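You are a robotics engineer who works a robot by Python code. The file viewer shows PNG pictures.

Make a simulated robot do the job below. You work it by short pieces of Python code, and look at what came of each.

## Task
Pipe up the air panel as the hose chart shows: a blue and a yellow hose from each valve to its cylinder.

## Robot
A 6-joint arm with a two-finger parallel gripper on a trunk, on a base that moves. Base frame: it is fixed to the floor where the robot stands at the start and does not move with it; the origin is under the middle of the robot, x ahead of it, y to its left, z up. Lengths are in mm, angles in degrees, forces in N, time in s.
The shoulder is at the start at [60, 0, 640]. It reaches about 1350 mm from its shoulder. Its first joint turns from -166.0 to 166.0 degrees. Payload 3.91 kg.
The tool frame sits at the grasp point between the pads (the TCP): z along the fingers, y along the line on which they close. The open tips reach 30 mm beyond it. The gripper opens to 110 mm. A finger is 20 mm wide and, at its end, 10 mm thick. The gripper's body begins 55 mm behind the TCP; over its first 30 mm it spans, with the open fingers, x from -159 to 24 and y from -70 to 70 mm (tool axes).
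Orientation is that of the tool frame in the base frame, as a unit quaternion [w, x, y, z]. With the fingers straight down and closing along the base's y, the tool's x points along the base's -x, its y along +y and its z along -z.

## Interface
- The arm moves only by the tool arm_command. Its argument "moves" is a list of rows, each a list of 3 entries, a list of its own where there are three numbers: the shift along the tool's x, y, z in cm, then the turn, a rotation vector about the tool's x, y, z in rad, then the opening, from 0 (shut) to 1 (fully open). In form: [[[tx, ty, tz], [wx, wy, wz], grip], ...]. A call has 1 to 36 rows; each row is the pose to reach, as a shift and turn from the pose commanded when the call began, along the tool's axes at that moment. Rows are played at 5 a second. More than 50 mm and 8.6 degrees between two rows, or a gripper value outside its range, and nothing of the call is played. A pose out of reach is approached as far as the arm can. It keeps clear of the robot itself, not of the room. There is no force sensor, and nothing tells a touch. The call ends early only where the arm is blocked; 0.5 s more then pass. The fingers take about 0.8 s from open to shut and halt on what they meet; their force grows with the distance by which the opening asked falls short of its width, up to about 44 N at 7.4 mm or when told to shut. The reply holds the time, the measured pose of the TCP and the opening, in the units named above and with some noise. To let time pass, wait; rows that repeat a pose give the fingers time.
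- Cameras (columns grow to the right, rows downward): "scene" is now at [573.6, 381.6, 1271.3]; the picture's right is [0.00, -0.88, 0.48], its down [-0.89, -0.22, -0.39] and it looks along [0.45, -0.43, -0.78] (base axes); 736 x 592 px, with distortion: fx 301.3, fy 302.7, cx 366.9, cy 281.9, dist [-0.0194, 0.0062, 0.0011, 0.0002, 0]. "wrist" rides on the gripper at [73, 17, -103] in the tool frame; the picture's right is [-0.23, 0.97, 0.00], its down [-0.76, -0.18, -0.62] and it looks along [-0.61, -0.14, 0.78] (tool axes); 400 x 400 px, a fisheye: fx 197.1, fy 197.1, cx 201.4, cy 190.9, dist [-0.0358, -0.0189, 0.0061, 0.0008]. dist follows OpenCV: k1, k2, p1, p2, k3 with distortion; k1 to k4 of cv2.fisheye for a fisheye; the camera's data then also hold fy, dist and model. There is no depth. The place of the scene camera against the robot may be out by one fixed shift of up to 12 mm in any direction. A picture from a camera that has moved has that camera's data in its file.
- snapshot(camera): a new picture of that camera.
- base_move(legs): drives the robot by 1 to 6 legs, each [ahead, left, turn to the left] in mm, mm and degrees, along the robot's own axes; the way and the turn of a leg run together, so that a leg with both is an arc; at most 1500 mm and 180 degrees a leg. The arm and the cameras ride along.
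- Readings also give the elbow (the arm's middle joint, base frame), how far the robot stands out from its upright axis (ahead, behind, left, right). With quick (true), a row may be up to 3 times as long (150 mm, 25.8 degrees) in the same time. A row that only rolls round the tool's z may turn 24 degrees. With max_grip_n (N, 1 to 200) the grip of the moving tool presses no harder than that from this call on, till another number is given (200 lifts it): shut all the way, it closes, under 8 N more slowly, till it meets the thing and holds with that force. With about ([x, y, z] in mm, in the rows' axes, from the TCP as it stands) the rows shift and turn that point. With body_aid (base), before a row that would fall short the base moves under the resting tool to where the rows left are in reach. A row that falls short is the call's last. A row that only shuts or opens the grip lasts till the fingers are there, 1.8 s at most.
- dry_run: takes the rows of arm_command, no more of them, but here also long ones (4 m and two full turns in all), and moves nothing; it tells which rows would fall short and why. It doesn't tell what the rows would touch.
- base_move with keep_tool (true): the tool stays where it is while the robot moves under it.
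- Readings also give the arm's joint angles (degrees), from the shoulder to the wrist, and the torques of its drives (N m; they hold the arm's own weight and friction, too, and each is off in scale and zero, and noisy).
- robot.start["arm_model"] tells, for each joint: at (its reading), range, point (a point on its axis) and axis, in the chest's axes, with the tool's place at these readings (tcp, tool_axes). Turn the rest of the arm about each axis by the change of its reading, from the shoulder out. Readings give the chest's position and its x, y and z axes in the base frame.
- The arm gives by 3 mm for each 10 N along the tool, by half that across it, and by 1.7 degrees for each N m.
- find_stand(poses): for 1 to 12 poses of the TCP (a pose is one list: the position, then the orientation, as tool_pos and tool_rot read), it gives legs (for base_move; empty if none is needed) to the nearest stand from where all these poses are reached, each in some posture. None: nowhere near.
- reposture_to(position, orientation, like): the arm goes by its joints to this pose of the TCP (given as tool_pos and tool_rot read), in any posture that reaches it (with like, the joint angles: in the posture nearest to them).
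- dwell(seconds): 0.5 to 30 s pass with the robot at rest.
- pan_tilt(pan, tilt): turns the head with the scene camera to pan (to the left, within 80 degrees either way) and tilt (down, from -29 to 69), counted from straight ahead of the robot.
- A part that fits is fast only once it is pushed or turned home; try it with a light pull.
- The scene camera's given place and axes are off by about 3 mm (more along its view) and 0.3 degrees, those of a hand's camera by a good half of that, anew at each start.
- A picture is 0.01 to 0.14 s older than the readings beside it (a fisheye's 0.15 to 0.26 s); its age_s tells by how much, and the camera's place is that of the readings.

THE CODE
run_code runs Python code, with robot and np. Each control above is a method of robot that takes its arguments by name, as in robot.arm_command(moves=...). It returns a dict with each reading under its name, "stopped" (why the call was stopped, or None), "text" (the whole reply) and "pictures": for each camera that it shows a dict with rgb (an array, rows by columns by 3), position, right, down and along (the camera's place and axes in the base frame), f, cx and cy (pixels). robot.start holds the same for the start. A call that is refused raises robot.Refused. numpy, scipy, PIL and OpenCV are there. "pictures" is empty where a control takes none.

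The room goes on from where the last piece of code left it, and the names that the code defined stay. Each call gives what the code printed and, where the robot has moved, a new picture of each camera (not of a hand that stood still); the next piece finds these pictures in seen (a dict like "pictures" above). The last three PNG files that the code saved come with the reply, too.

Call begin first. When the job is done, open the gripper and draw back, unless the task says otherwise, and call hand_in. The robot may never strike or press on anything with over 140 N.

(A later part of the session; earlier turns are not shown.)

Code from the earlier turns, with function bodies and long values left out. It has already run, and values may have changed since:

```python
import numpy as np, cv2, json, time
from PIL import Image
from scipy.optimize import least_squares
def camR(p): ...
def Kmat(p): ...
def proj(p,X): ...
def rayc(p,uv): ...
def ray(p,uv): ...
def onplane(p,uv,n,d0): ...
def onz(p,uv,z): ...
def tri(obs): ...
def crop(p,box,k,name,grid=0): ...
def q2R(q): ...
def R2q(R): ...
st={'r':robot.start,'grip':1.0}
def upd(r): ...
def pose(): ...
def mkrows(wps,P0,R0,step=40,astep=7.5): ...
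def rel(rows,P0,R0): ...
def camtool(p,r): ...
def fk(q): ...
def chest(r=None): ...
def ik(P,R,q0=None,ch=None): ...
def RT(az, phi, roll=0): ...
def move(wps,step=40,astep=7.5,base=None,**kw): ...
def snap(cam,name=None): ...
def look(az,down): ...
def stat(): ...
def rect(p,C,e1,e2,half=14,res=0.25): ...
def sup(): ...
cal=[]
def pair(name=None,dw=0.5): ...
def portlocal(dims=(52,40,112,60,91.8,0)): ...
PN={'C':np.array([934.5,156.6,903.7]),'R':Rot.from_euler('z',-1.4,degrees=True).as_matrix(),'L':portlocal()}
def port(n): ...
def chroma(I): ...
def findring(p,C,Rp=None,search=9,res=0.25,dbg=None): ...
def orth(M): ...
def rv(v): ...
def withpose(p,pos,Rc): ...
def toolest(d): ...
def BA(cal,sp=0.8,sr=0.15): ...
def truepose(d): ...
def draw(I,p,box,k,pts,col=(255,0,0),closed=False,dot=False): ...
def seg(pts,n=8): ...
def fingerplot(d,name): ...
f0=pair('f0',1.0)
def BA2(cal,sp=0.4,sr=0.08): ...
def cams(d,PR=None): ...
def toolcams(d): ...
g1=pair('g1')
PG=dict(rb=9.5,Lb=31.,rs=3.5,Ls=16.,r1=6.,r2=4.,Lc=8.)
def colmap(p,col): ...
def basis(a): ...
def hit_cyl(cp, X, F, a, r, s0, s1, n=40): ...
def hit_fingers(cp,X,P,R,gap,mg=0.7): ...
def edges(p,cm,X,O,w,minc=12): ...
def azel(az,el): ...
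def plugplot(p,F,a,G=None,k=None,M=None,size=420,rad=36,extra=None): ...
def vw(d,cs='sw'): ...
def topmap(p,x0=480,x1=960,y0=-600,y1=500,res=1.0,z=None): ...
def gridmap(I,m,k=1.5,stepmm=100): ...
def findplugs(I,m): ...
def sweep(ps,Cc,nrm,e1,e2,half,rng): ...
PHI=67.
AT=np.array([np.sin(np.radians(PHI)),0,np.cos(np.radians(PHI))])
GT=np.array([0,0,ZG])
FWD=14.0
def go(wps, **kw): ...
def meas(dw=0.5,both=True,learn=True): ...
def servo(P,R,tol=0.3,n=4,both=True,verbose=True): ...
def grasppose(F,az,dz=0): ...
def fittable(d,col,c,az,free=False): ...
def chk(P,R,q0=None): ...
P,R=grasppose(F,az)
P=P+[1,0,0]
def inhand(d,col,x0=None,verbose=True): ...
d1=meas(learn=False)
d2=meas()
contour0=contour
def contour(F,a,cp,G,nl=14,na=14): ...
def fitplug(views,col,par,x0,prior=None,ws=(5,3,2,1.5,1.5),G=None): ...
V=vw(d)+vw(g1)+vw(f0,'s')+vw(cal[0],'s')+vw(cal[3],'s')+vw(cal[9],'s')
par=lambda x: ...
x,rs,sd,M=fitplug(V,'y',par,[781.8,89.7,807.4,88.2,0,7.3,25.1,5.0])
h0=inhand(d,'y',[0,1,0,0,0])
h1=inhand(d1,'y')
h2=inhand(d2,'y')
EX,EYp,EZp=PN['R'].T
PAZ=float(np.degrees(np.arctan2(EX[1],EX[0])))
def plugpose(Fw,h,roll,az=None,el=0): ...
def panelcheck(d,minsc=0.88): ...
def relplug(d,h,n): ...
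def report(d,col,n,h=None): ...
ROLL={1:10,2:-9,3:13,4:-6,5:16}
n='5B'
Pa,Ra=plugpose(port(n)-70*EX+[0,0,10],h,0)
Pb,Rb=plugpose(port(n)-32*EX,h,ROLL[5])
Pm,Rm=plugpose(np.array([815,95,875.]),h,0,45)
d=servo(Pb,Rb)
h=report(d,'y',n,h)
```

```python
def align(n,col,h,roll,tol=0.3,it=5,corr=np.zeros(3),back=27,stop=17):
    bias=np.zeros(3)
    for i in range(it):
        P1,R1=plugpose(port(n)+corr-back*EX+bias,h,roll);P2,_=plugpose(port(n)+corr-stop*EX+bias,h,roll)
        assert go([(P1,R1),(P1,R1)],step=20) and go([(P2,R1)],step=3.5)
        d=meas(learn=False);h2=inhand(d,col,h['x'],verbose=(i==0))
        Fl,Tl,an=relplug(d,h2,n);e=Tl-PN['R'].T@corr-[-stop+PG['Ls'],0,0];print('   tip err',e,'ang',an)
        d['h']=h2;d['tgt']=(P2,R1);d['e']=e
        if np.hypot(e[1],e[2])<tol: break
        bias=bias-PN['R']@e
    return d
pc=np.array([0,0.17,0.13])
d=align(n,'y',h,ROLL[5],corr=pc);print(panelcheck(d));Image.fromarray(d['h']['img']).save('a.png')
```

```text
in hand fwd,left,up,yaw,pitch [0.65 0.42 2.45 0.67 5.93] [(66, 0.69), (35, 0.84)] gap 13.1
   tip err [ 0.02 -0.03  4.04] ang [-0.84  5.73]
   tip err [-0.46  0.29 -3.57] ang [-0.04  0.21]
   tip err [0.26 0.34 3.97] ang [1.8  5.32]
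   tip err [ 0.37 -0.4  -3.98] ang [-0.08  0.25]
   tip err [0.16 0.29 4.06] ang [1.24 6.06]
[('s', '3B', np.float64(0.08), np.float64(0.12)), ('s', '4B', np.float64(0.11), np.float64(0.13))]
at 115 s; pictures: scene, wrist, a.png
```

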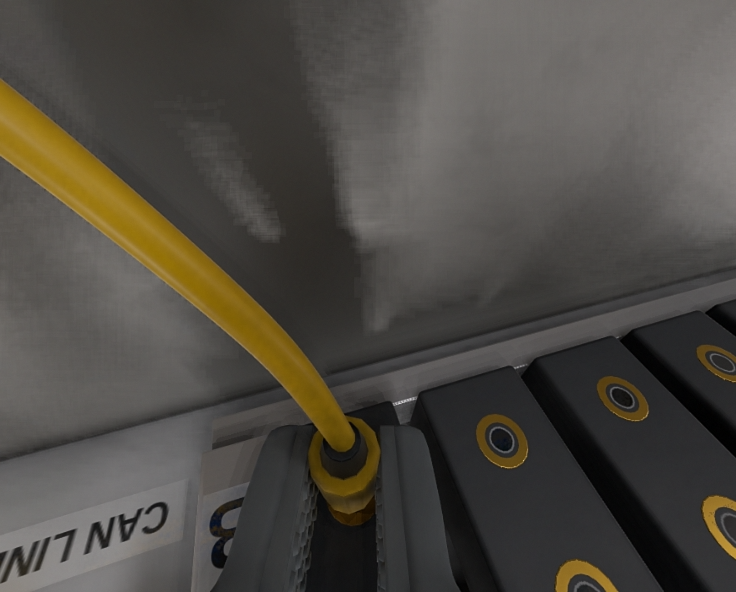

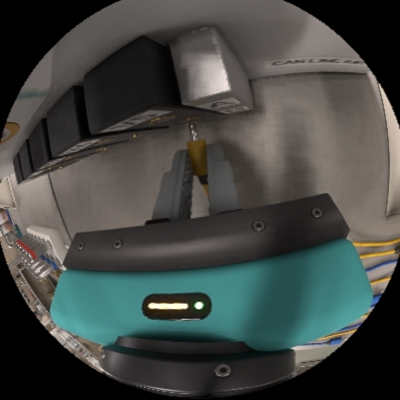

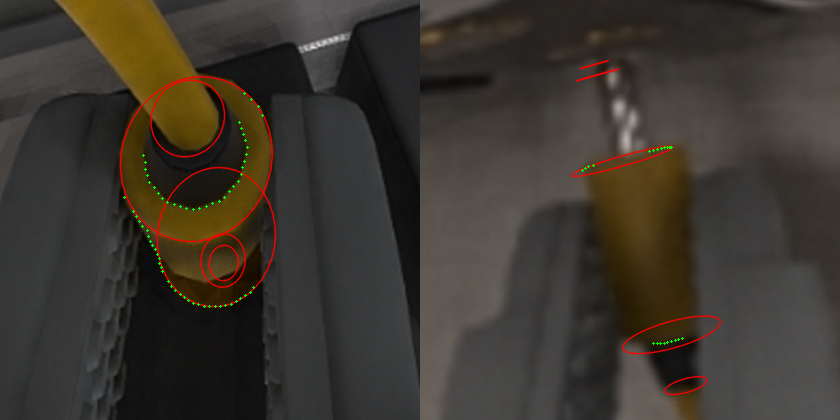

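```python
def align(n,h,roll,tol=0.3,it=6,corr=np.zeros(3),back=27,stop=17):
    bias=np.zeros(3)
    for i in range(it):
        P1,R1=plugpose(port(n)+corr-back*EX+bias,h,roll);P2,_=plugpose(port(n)+corr-stop*EX+bias,h,roll)
        assert go([(P1,R1),(P1,R1)],step=20) and go([(P2,R1)],step=3.5)
        d=meas(learn=False)
        Fl,Tl,an=relplug(d,h,n);e=Tl-PN['R'].T@corr-[-stop+PG['Ls'],0,0];print('   tip err',e,'ang',an)
        d['tgt']=(P2,R1);d['e']=e
        if np.hypot(e[1],e[2])<tol: break
        bias=bias-0.8*PN['R']@e
    return d
def handimg(d,h):
    tc=toolcams(d);return np.hstack([plugplot(tc[c],h['F'],h['a'],rad=22 if c=='s' else 30) for c in 'sw'])
print(h['x'])
d=align(n,h,ROLL[5],corr=np.array([0,0.12,0.13]));print(panelcheck(d));ims=[handimg(d,h)]
P2,R1=d['tgt']
for adv in (6,10):
    assert go([(P2+adv*EX,R1)],step=2);dd=meas(learn=False);Fl,Tl,an=relplug(dd,h,n);print(adv,Fl,Tl,an,dd['tq']);ims.append(handimg(dd,h))
Image.fromarray(np.vstack(ims)).save('a.png')
```

```text
[ 0.67  0.04 -0.13 -0.13  0.3 ]
   tip err [ 0.23 -0.06 -0.02] ang [-0.06  0.1 ]
[('s', '3B', np.float64(0.09), np.float64(0.2)), ('s', '4B', np.float64(0.17), np.float64(0.19))]
6 [-10.95   0.06   0.51] [3.05 0.09 0.49] [ 0.1  -0.07] [-0.45, -43.06, -0.15, -30.38, 0.42, 0.05, -0.11]
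10 [-7.52 -0.1   0.56] [ 6.48 -0.02  0.51] [ 0.32 -0.23] [-0.59, -41.37, 0.04, -31.89, 0.62, -0.65, -0.06]
at 120 s; pictures: scene, wrist, a.png
```

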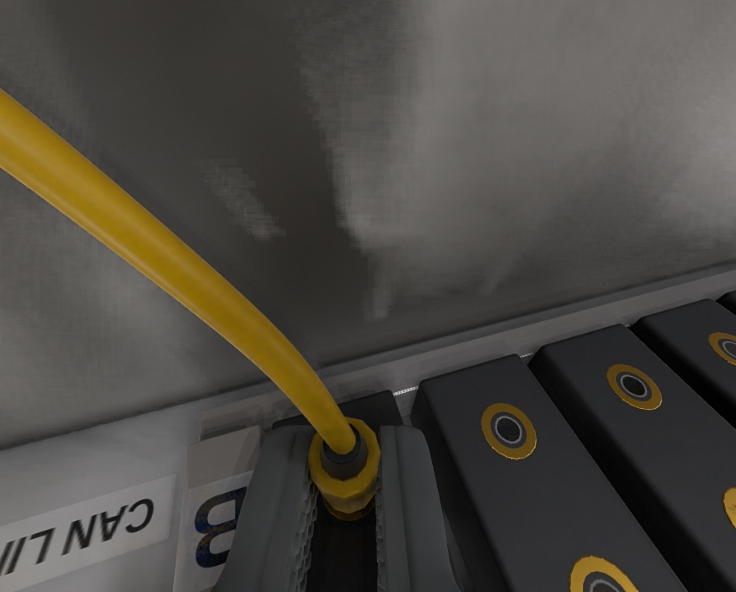

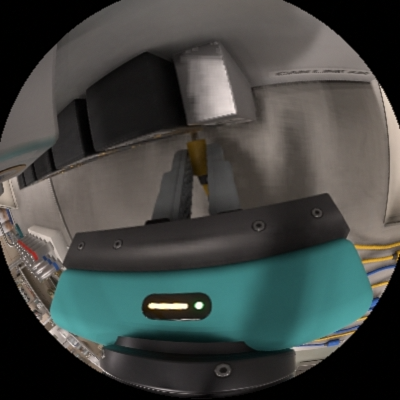

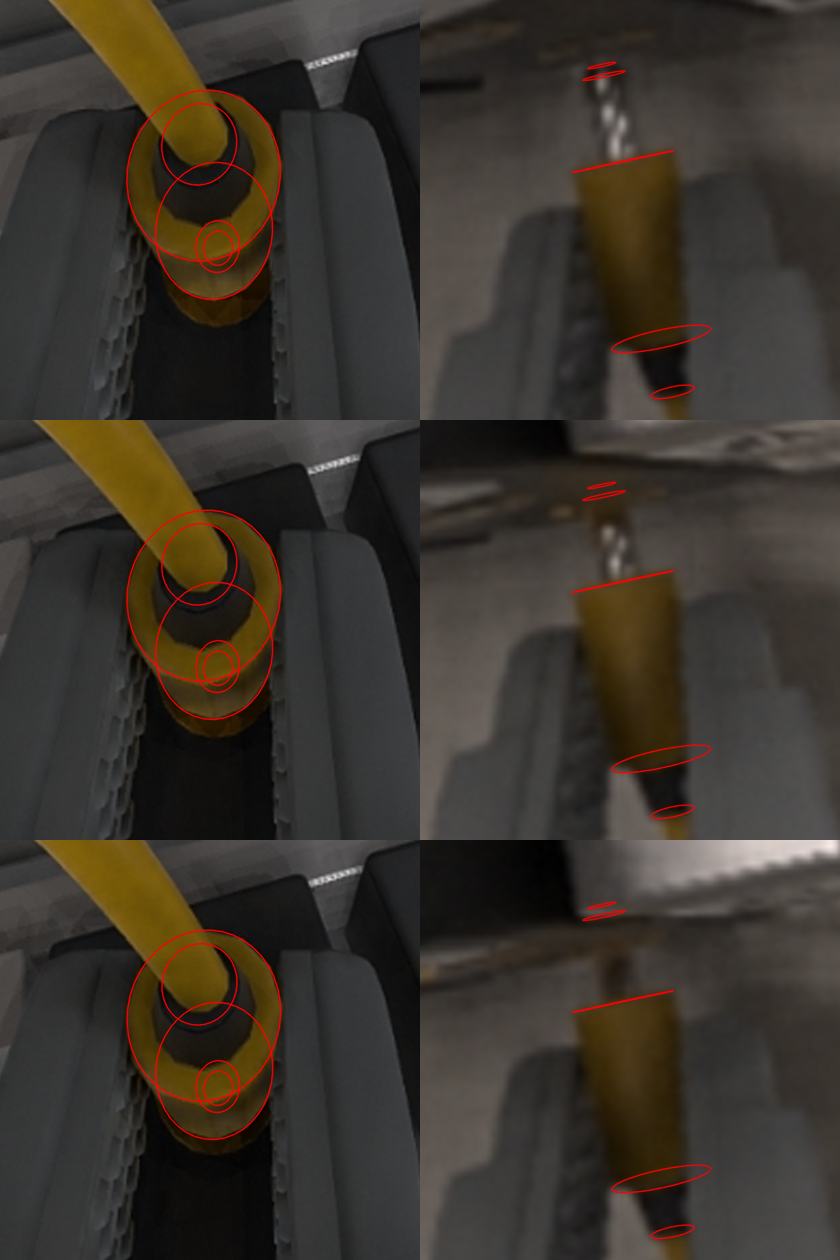

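```python
ims=[]
for adv in (12.5,15,17,19):
    assert go([(P2+adv*EX,R1)],step=2);dd=meas(learn=False);Fl,Tl,an=relplug(dd,h,n);lag=adv-16.8-Fl[0];print(adv,'lag',round(lag,2),Fl,an,dd['tq']);ims.append(handimg(dd,h))
    if lag>5: break
Image.fromarray(np.vstack(ims)).save('a.png')
```

```text
12.5 lag 1.76 [-6.06  0.    0.58] [ 0.24 -0.34] [-2.23, -41.99, -0.28, -32.07, 0.86, -0.89, 0.11]
15 lag 2.98 [-4.78 -0.    0.65] [ 0.32 -0.6 ] [-3.71, -41.01, -0.07, -34.41, 1.24, -1.39, 0.01]
17 lag 2.48 [-2.28 -0.01  0.62] [ 0.28 -0.62] [-3.33, -42.82, -0.4, -33.77, 1.31, -1.27, 0.04]
19 lag 3.38 [-1.18  0.03  0.63] [ 0.28 -0.61] [-4.35, -42.61, 0.17, -34.32, 1.32, -1.49, 0.04]
at 125 s; pictures: scene, wrist, a.png
```

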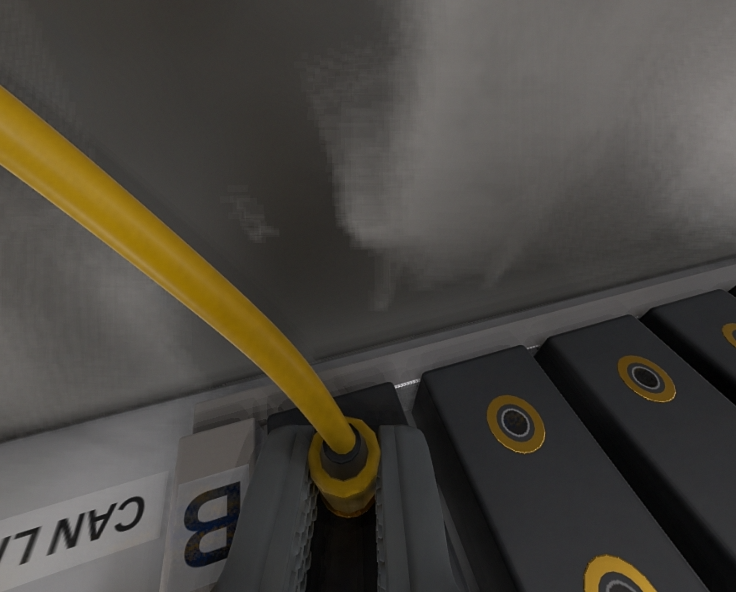

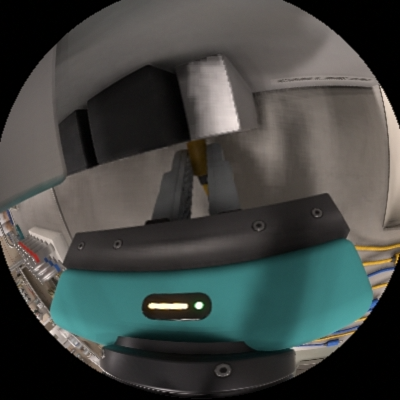

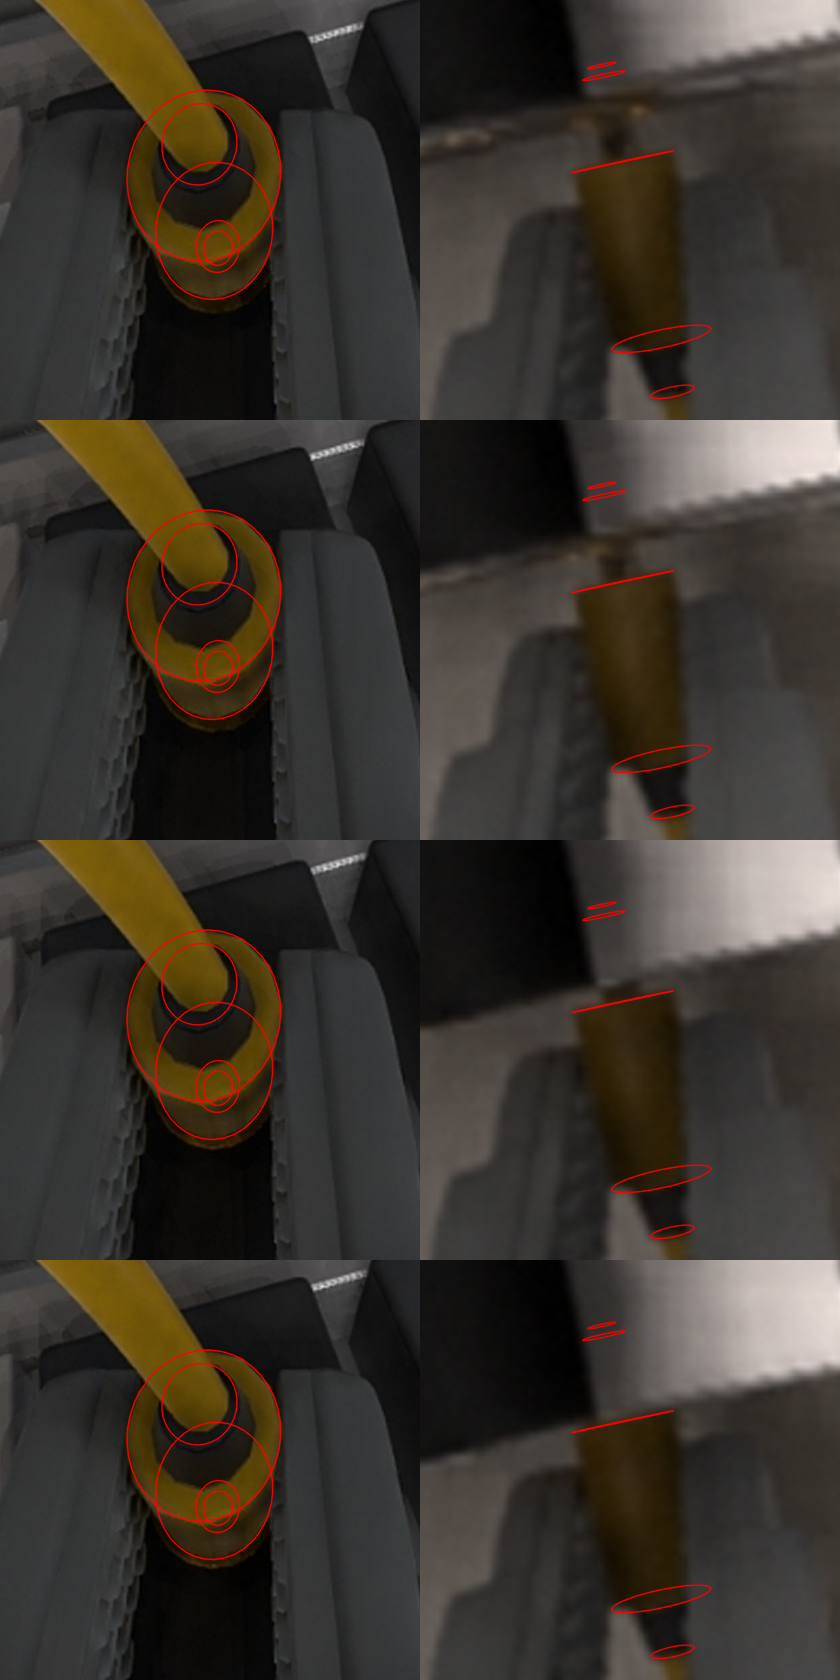

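```python
ims=[]
for adv in (21,23,25):
    assert go([(P2+adv*EX,R1)],step=2);dd=meas(learn=False);Fl,Tl,an=relplug(dd,h,n);lag=adv-16.8-Fl[0];print(adv,'lag',round(lag,2),Fl,an,dd['tq']);ims.append(handimg(dd,h))
    if lag>7: break
Image.fromarray(np.vstack(ims)).save('a.png')
```

```text
21 lag 4.12 [ 0.08 -0.01  0.63] [ 0.28 -0.73] [-6.25, -42.66, -0.14, -35.72, 1.57, -1.78, 0.11]
23 lag 6.05 [0.15 0.02 0.5 ] [ 0.4  -0.99] [-8.96, -39.88, 0.14, -38.16, 2.04, -2.89, 0.1]
25 lag 7.96 [0.24 0.07 0.37] [ 0.48 -1.25] [-10.86, -39.31, -0.13, -39.6, 2.5, -3.42, -0.04]
at 127 s; pictures: scene, wrist, a.png
```

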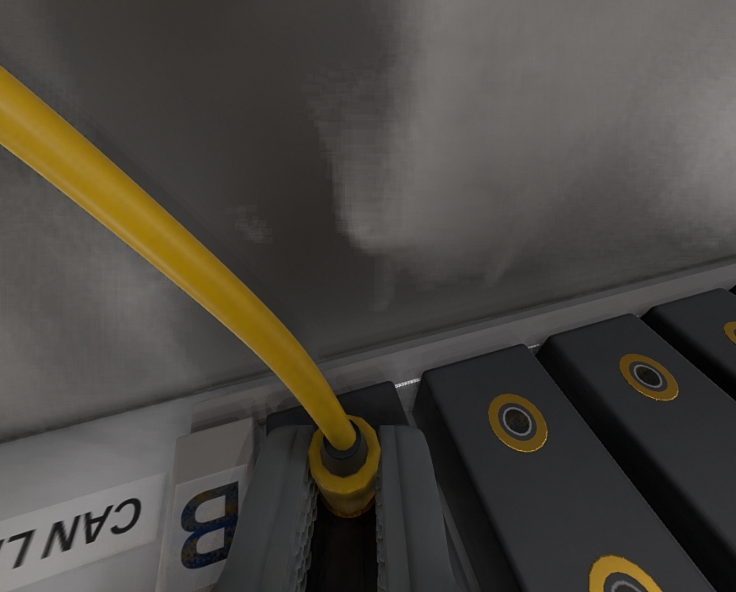

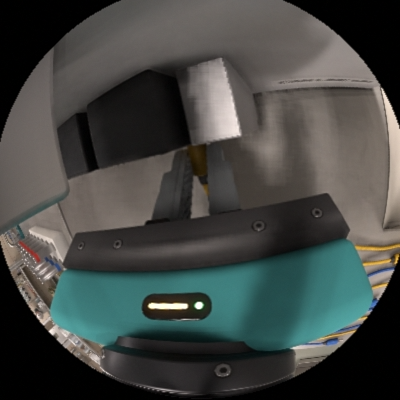

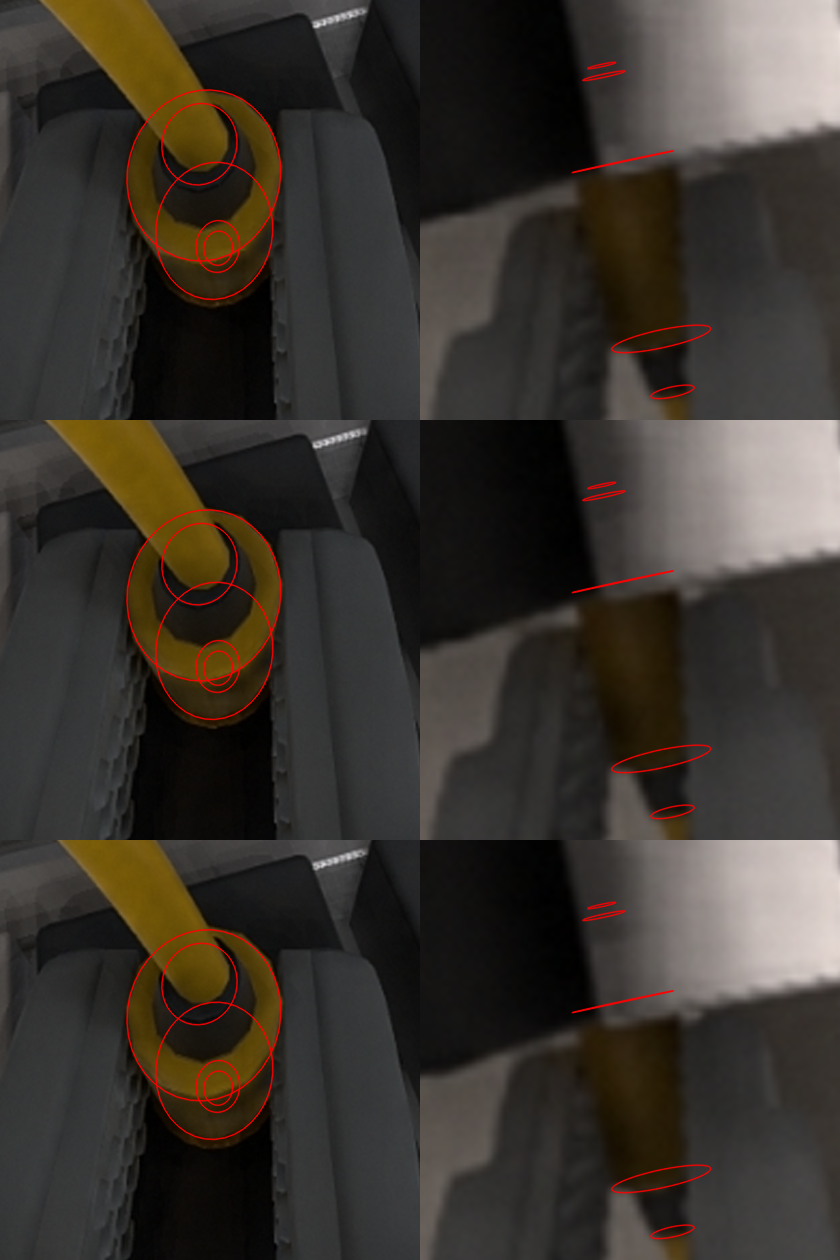

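```python
ims=[]
for adv in (17,14,12):
    assert go([(P2+adv*EX,R1)],step=3);dd=meas(learn=False);Fl,Tl,an=relplug(dd,h,n);lag=adv-16.8-Fl[0];print(adv,'lag',round(lag,2),Fl,an,dd['tq']);ims.append(handimg(dd,h))
    if Fl[0]<-1.5: break
Image.fromarray(np.vstack(ims)).save('a.png')
```

```text
17 lag -0.09 [0.29 0.09 0.25] [ 0.08 -0.23] [-1.46, -44.58, -0.48, -30.45, 0.66, -0.29, 0.0]
14 lag -2.37 [-0.43  0.18  0.09] [-0.12  0.45] [2.67, -44.46, 0.19, -26.43, -0.29, 1.24, -0.1]
12 lag -2.16 [-2.64  0.25  0.07] [-0.16  0.44] [1.91, -44.49, -0.87, -26.8, -0.4, 1.39, 0.04]
at 131 s; pictures: scene, wrist, a.png
```

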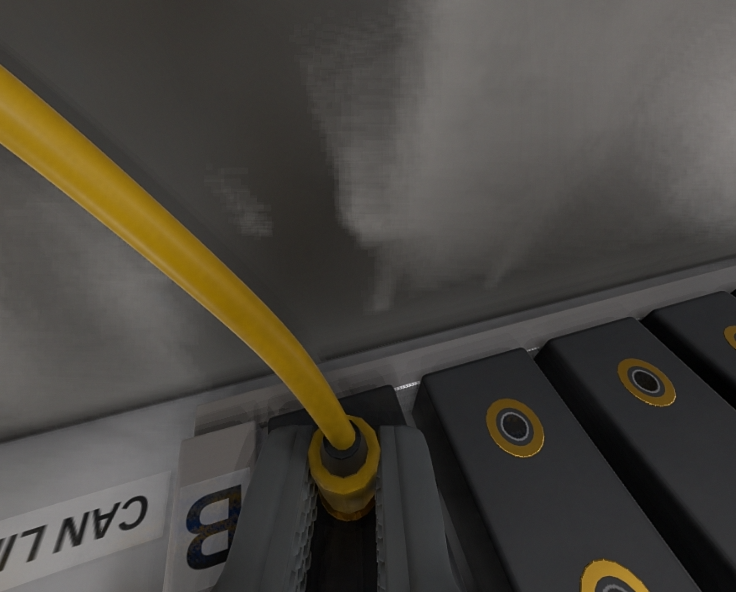

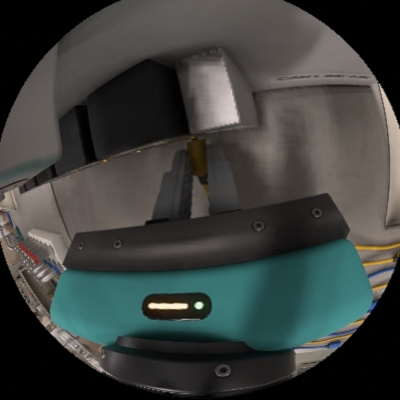

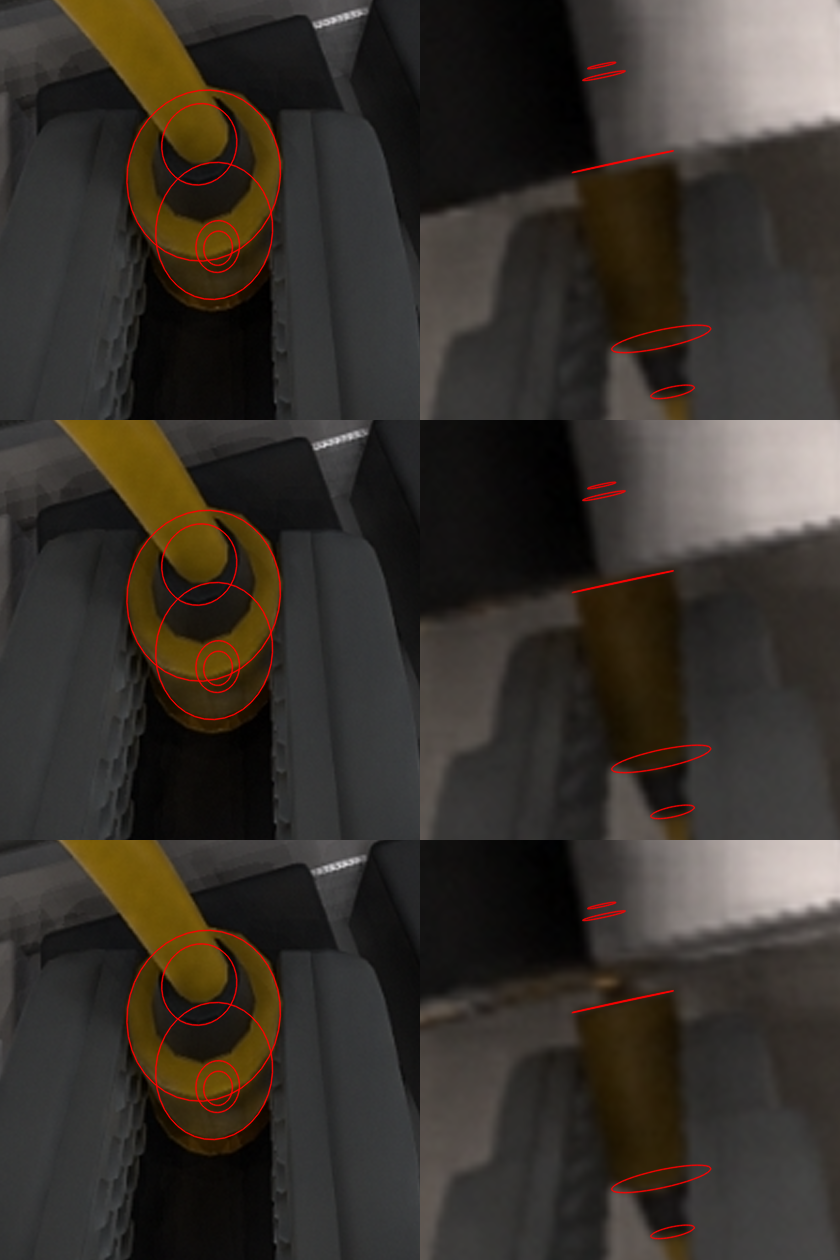

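```python
def inhand_t(d,col,h,verbose=True):
    # tight fit that leaves out the front rim (ring behind it / valve edge over it)
    tc=toolcams(d);V=[(tc[c],(np.zeros(3),np.eye(3),d['gap'])) for c in 'sw']
    UT=np.array([AT[2],0,-AT[0]]);LT=np.array([0,-1.,0])
    def par(x):
        ya,el=np.radians(x[3:5]);a=AT*np.cos(el)*np.cos(ya)+LT*np.cos(el)*np.sin(ya)+UT*np.sin(el)
        return GT+(FWD+x[0])*AT+x[1]*LT+x[2]*UT,a,PG
    global contour
    cf=contour
    def c2(*a,**k):
        X,O,K=cf(*a,**k);K=np.where((K==1)|(K==0),-1,K);return X,O,K
    contour=c2
    try: x,rs,sd,M=fitplug(V,col,par,h['x'],lambda x:np.r_[(x[1]-h['x'][1])/.5,(x[3:5]-h['x'][3:5])/0.5],ws=(3,2,1.5))
    finally: contour=cf
    F,a,_=par(x);img=np.hstack([plugplot(V[i][0],F,a,M=M[i],rad=22 if i==0 else 30) for i in (0,1)])
    return dict(F=F,a=a,x=x,img=img,rs=rs)
print('ref',inhand_t(d,'y',h)['x'])
ims=[]
for adv in (22,25,28,31,17,14.5):
    assert go([(P2+adv*EX,R1)],step=2.5);dd=meas(learn=False);ht=inhand_t(dd,'y',h);Fl,Tl,an=relplug(dd,h,n);print(adv,'lag',round(adv-16.8-Fl[0],2),Fl,an,'real',relplug(dd,ht,n)[0],ht['x'],ht['rs'],dd['tq'][5],dd['gap']);ims.append(ht['img'])
Image.fromarray(np.hstack([np.vstack(ims[:3]),np.vstack(ims[3:])])).save('a.png')
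```

```text
ref [ 0.46 -0.17 -1.16 -0.56 -1.82]
22 lag 4.96 [0.24 0.06 0.37] [ 0.42 -1.01] real [-0.2   0.18 -0.66] [ 0.25 -0.13 -1.16 -0.52 -1.21] [(38, 0.5), (17, 0.55)] -2.72 13.1
25 lag 7.92 [0.28 0.07 0.29] [ 0.54 -1.59] real [-0.37  0.18 -0.6 ] [ 0.05 -0.1  -1.04 -0.46 -0.62] [(39, 0.45), (13, 0.48)] -3.93 13.1
28 lag 9.69 [ 1.51 -0.1   0.88] [ 0.78 -1.72] real [-0.34 -0.3  -1.2 ] [-1.11 -0.72 -2.14 -1.98 -1.23] [(45, 0.48), (17, 0.5)] -4.72 13.0
31 lag 10.3 [ 3.9  -0.25  1.73] [ 0.77 -1.75] real [-0.25  0.38 -0.87] [-3.37 -0.05 -2.95 -0.41 -0.58] [(46, 0.44), (16, 0.6)] -4.66 13.2
17 lag -2.58 [ 2.78 -0.17  1.66] [-0.    0.74] real [-1.9   0.34 -0.31] [-4.02  0.01 -2.13 -0.2   0.4 ] [(13, 0.26), (0, 0)] 1.33 13.2
14.5 lag -0.48 [-1.82 -0.23  1.54] [0.14 0.48] real [-3.74  0.7  -1.33] [-1.25  0.16 -3.14 -0.05  0.35] [(12, 0.22), (0, 0)] 0.62 13.2
at 140 s; pictures: scene, wrist, a.png
```

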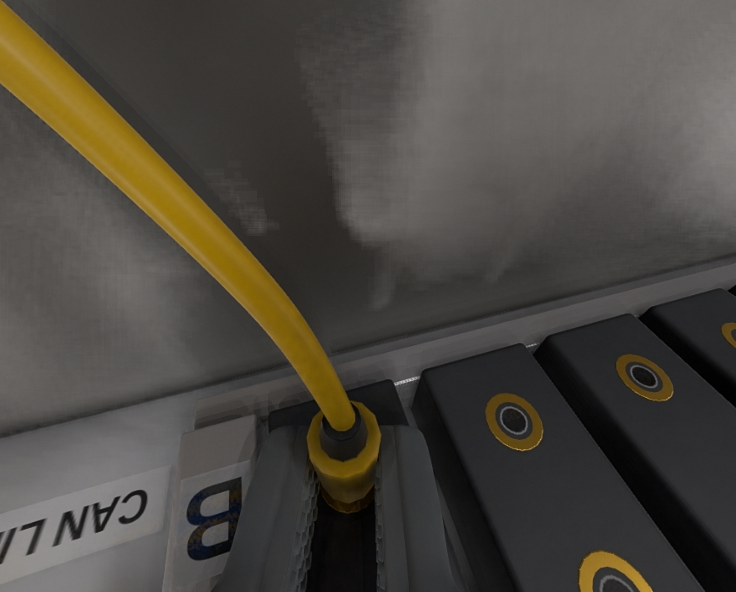

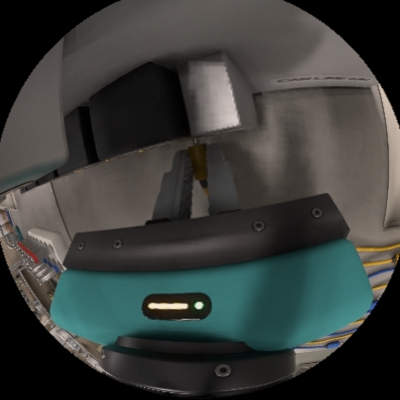

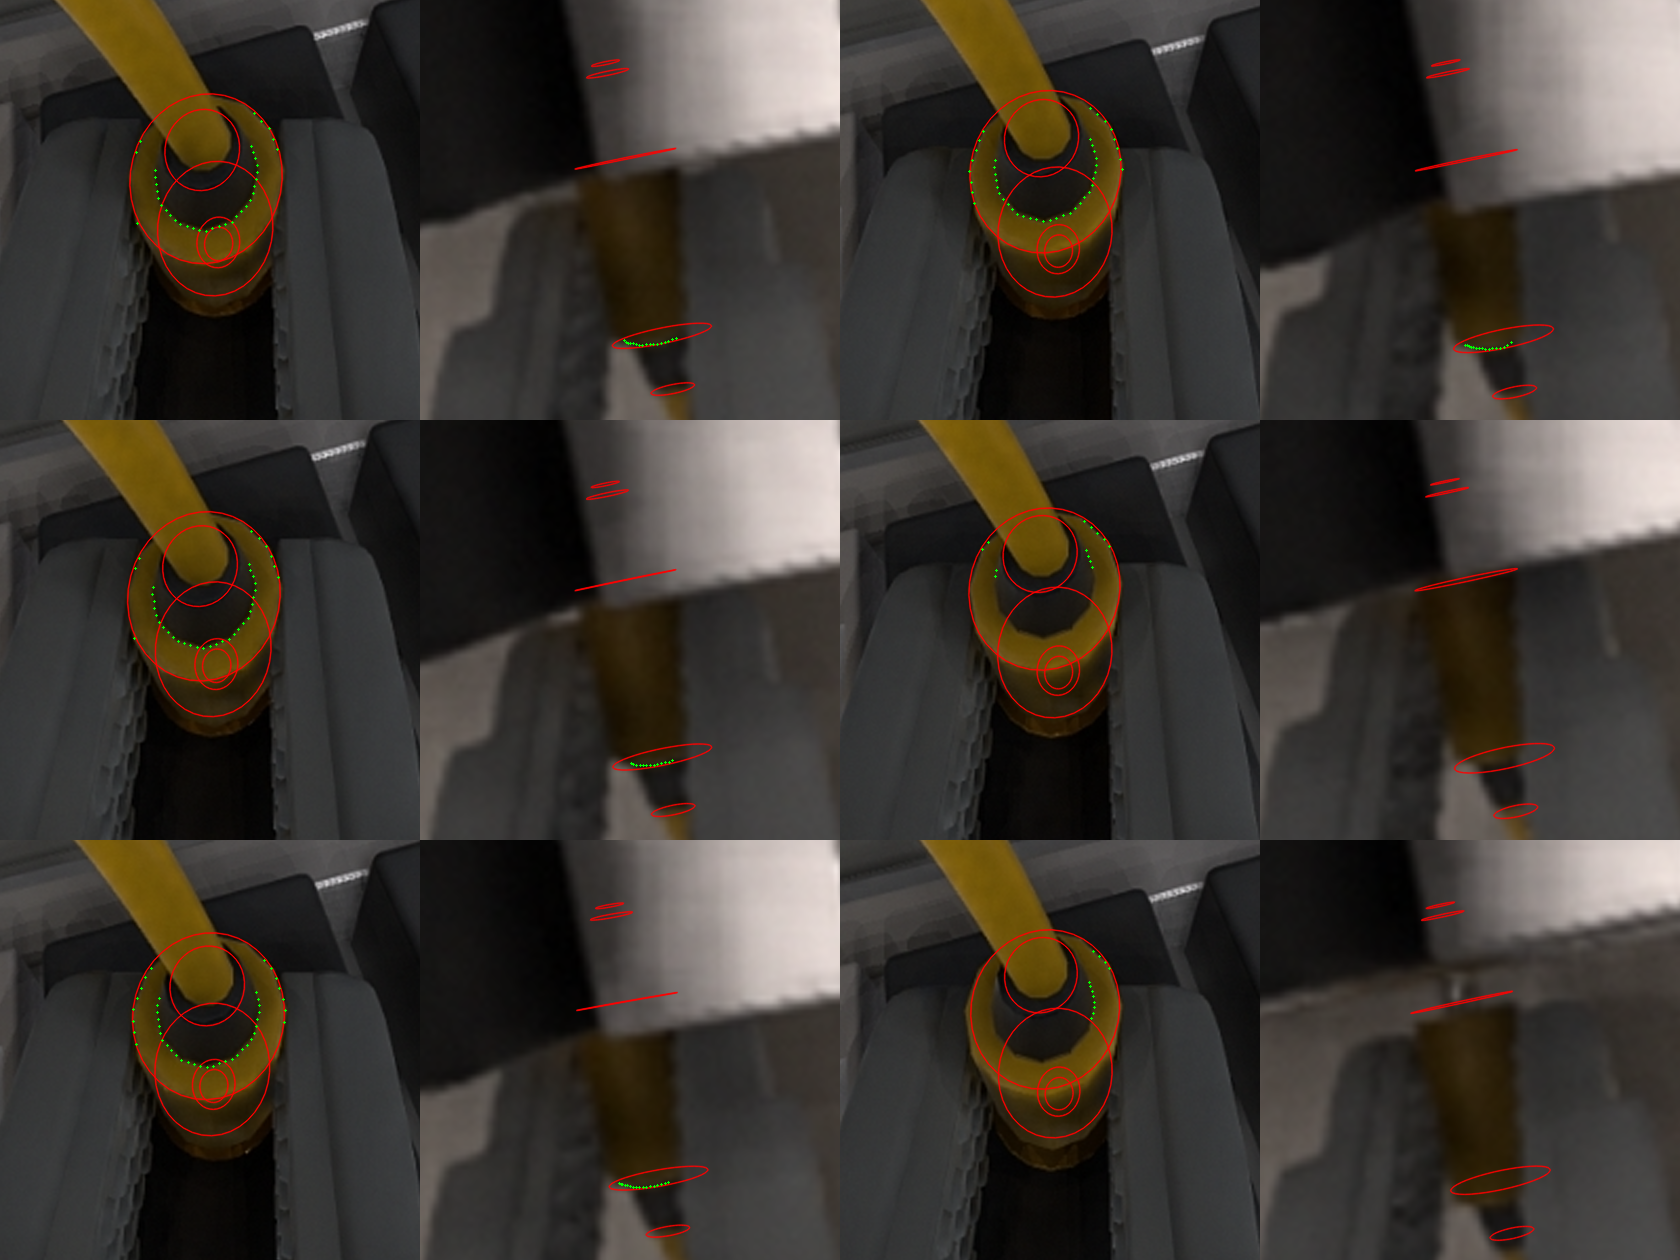

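```python
assert go([(P2+22*EX,R1)],step=2.5);dd=meas(learn=False);print(relplug(dd,h,n)[0])
assert go([(P2+19*EX,R1)],step=2.5)
assert go([(P2+19*EX,R1,21/110)])
assert go([(P2+10*EX-[0,0,.7],R1),(P2+14.5*EX-[0,0,.7],R1)],step=3);dd=meas(learn=False);print(relplug(dd,h,n)[0])
assert go([(P2+14.5*EX-[0,0,.7],R1,0)]);dd=meas(learn=False);h3=inhand_t(dd,'y',{'x':np.array([1.5,0,0,0,0.])});print(h3['x'],relplug(dd,h3,n)[0]);ims=[h3['img']]
for adv in (20,22):
    assert go([(P2+adv*EX-[0,0,.7],R1)],step=2.5);dd=meas(learn=False);ht=inhand_t(dd,'y',h3);print(adv,relplug(dd,h3,n)[0],relplug(dd,ht,n)[0],dd['tq'][5]);ims.append(ht['img'])
Image.fromarray(np.vstack(ims)).save('a.png')
```

```text
[ 1.92 -0.28  1.78]
[-2.61  0.24 -0.37]
[ 1.39 -0.03 -0.67 -0.3  -0.59] [-1.92  0.35 -0.95]
20 [-0.    0.36 -0.74] [-0.07  0.27 -0.94] -1.48
22 [ 0.06  0.3  -0.67] [ 0.03  0.21 -0.89] -2.37
at 148 s; pictures: scene, wrist, a.png
```

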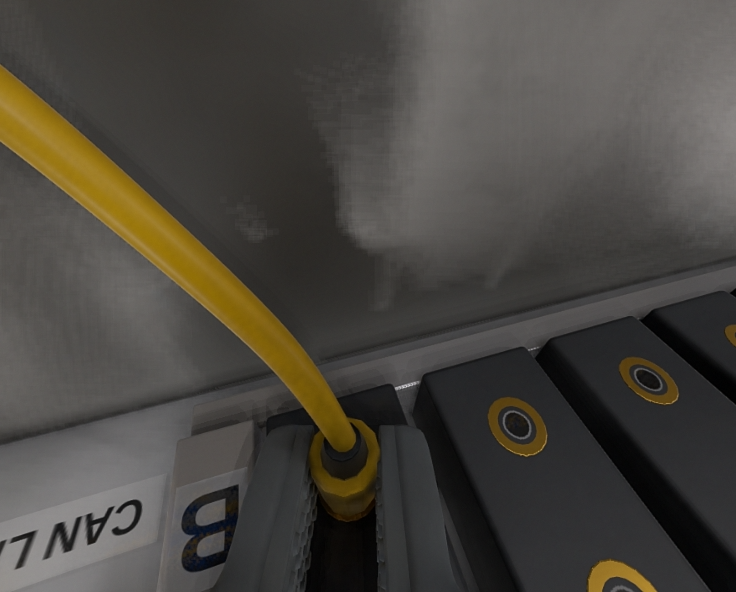

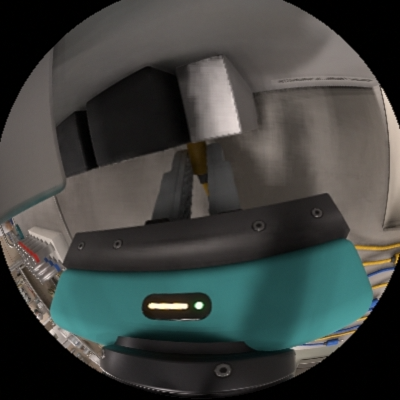

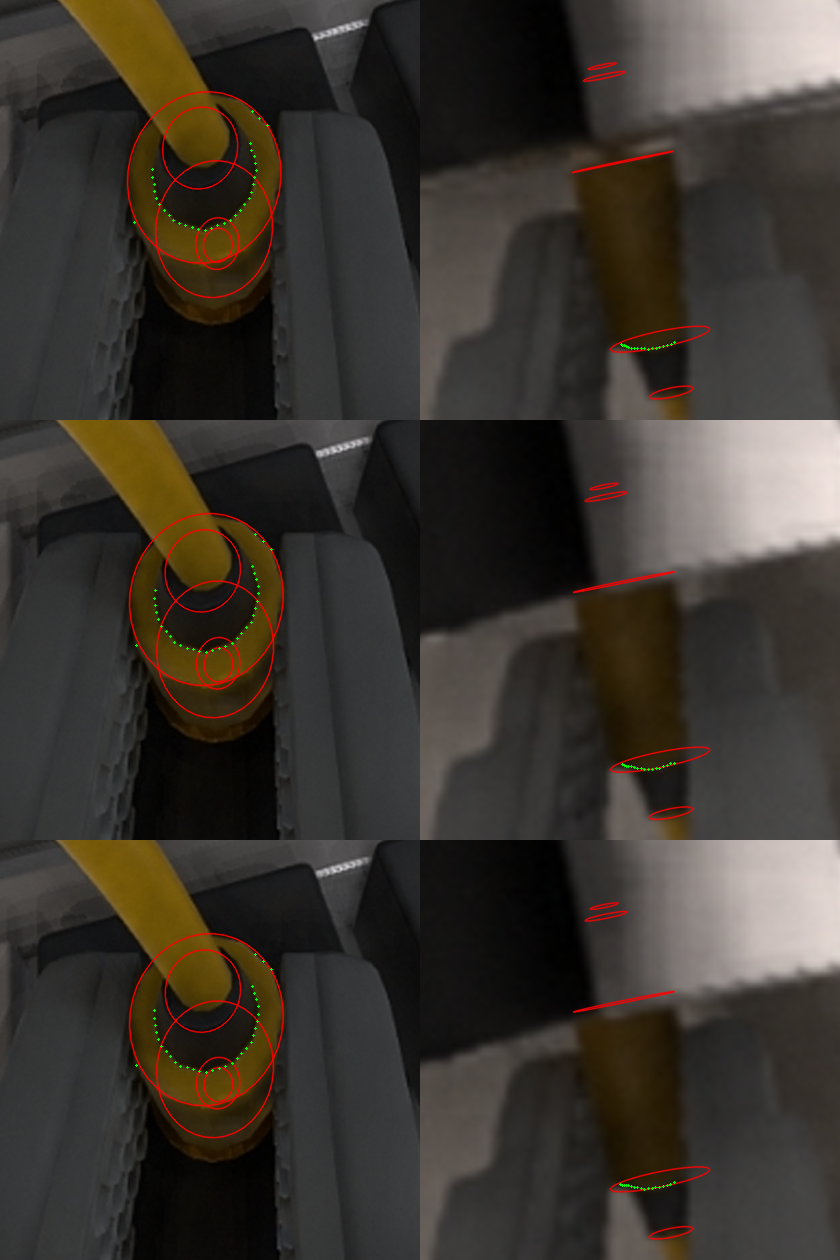

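```python
def release(P,R):
    assert go([(P,R)],step=2.5) and go([(P,R,24/110)])
    z=R[:,2]
    assert go([(P-14*z,R),(P-30*z-20*EX,R),(P-45*z-70*EX,R)],step=12)
release(P2+17.3*EX-[0,0,.7],R1)
Rv=RT(-25,70);Pv=port('5B')+np.array([-75,85,45.]);print(chk(Pv,Rv))
go([(Pv,Rv,1.0)]);dv=meas();stat()
def seatfit(ds,n,col,cs='sw'):
    V=sum([vw(d,cs) for d in ds],[])
    par=lambda x:(port(n)+PN['R']@x[:3],azel(PAZ+x[3],x[4]),PG)
    x,rs,sd,M=fitplug(V,col,par,np.zeros(5),lambda x:np.r_[x[1:3]/0.4,x[3:5]/1.5],ws=(3,2,1.5))
    F,a,_=par(x);return x,rs,np.hstack([plugplot(v[0],F,a,M=m_,rad=26) for v,m_ in zip(V,M)])
x,rs,img=seatfit([dv],'5B','y');print(x,rs);Image.fromarray(img).save('a.png')
```

```text
(False, array([ 29.53,  19.69,   0.  ,  84.13,   1.61,  56.04, 174.96]))
t 154.0 P [858.3, 137.0, 902.8] gap 110.0 q [30.2, 19.5, 0.0, 84.1, 3.1, 56.2, 172.1] err [-0.52 -5.36  0.29] [ 0.47 -0.29  1.37]
[0.42 1.85 1.   7.96 3.77] [(64, 0.41), (64, 0.59)]
at 154 s; pictures: scene, wrist, a.png
```

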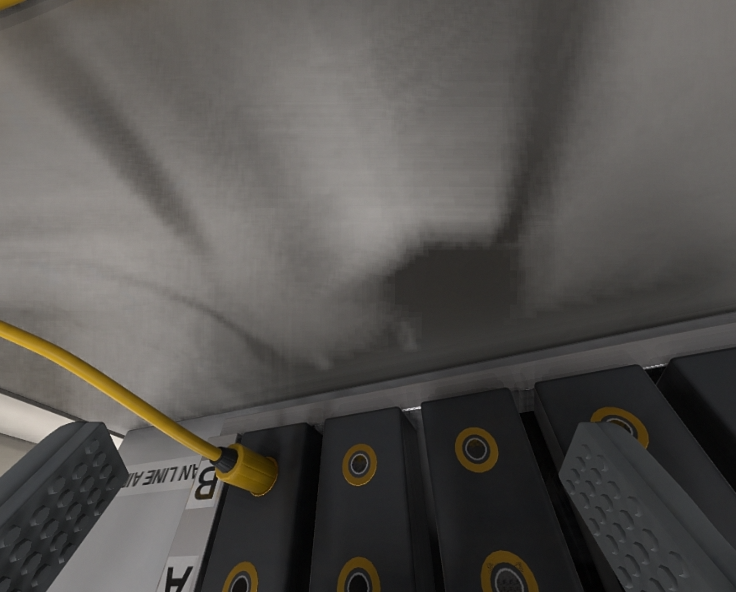

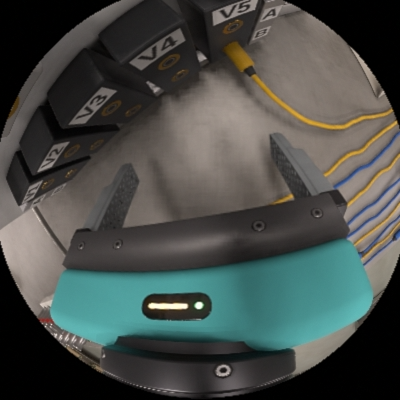

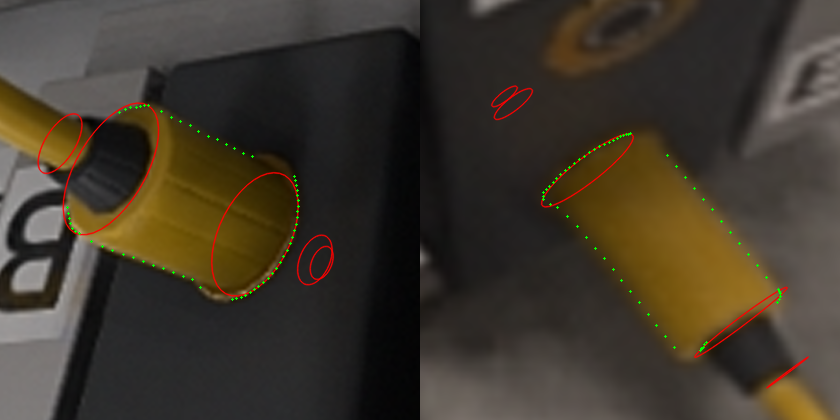

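```python
st['off']=np.array([-0.3,1.8,-0.3]);st['offR']=np.eye(3)
def go(wps,check=True,**kw):
    W=[(np.array(w[0],float)+st['off'],st['offR']@w[1],*w[2:]) for w in wps]
    if check:
        P0,R0=st.get('cmd') or pose();q=np.array(st['r']['joint angles'],float)
        for P,R,_ in mkrows([(w[0],w[1],0) for w in W],P0,R0,120,25):
            ok,q=chk(P,R,q)
            if not ok and not(abs(q[6])<=abs(st['r']['joint angles'][6]) and abs(st['r']['joint angles'][6])>170): raise RuntimeError(f'joint limit {P} {q}')
    return move(W,**kw)
def nofront(fn,*a,kinds=(1,),**k):
    global contour
    cf=contour
    def c2(*a_,**k_):
        X,O,K=cf(*a_,**k_);return X,O,np.where(np.isin(K,kinds),-1,K)
    contour=c2
    try: return fn(*a,**k)
    finally: contour=cf
x,rs,img=nofront(seatfit,[dv],'5B','y');print(x,rs)
def overview(P=(690,-20,1180),R=None,name='a.png',via=()):
    R=RT(0,92) if R is None else R
    assert go(list(via)+[(P,R,1.0)]);o=meas(learn=False)
    I,m=topmap(cams(o)['s']);Image.fromarray(gridmap(I,m)).save(name)
    L=[c for c in findplugs(I,m) if c[1][0]<900]
    for c in L: print(c[0],c[1],round(c[2],1),c[3])
    return o,L
o,L=overview(via=[((780,120,1000),RT(0,75))])
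```

```text
[0.11 0.1  0.29 1.57 1.23] [(39, 0.36), (40, 0.47)]
y [775.33 354.21] 83.3 393.0
y [ 760.67 -403.23] -83.5 380.0
y [ 746.21 -189.94] -90.7 414.0
y [698.12 296.69] 88.1 393.0
y [ 688.58 -248.56] -88.7 417.0
y [609.7  243.48] 88.0 410.0
y [ 586.56 -301.53] -94.2 395.0
y [549.7   89.14] 88.6 397.0
b [730.06 131.38] 89.1 384.0
b [ 715.8  -412.61] -91.4 386.0
b [673.15 378.69] 87.8 392.0
b [ 650.11 -166.05] -91.4 385.0
b [633.01 137.44] 87.4 400.0
b [ 610.87 -407.52] -91.7 386.0
b [569.5  12. ] 85.3 378.0
b [ 518.93 -122.34] -91.1 383.0
at 157 s; pictures: scene, wrist, a.png
```

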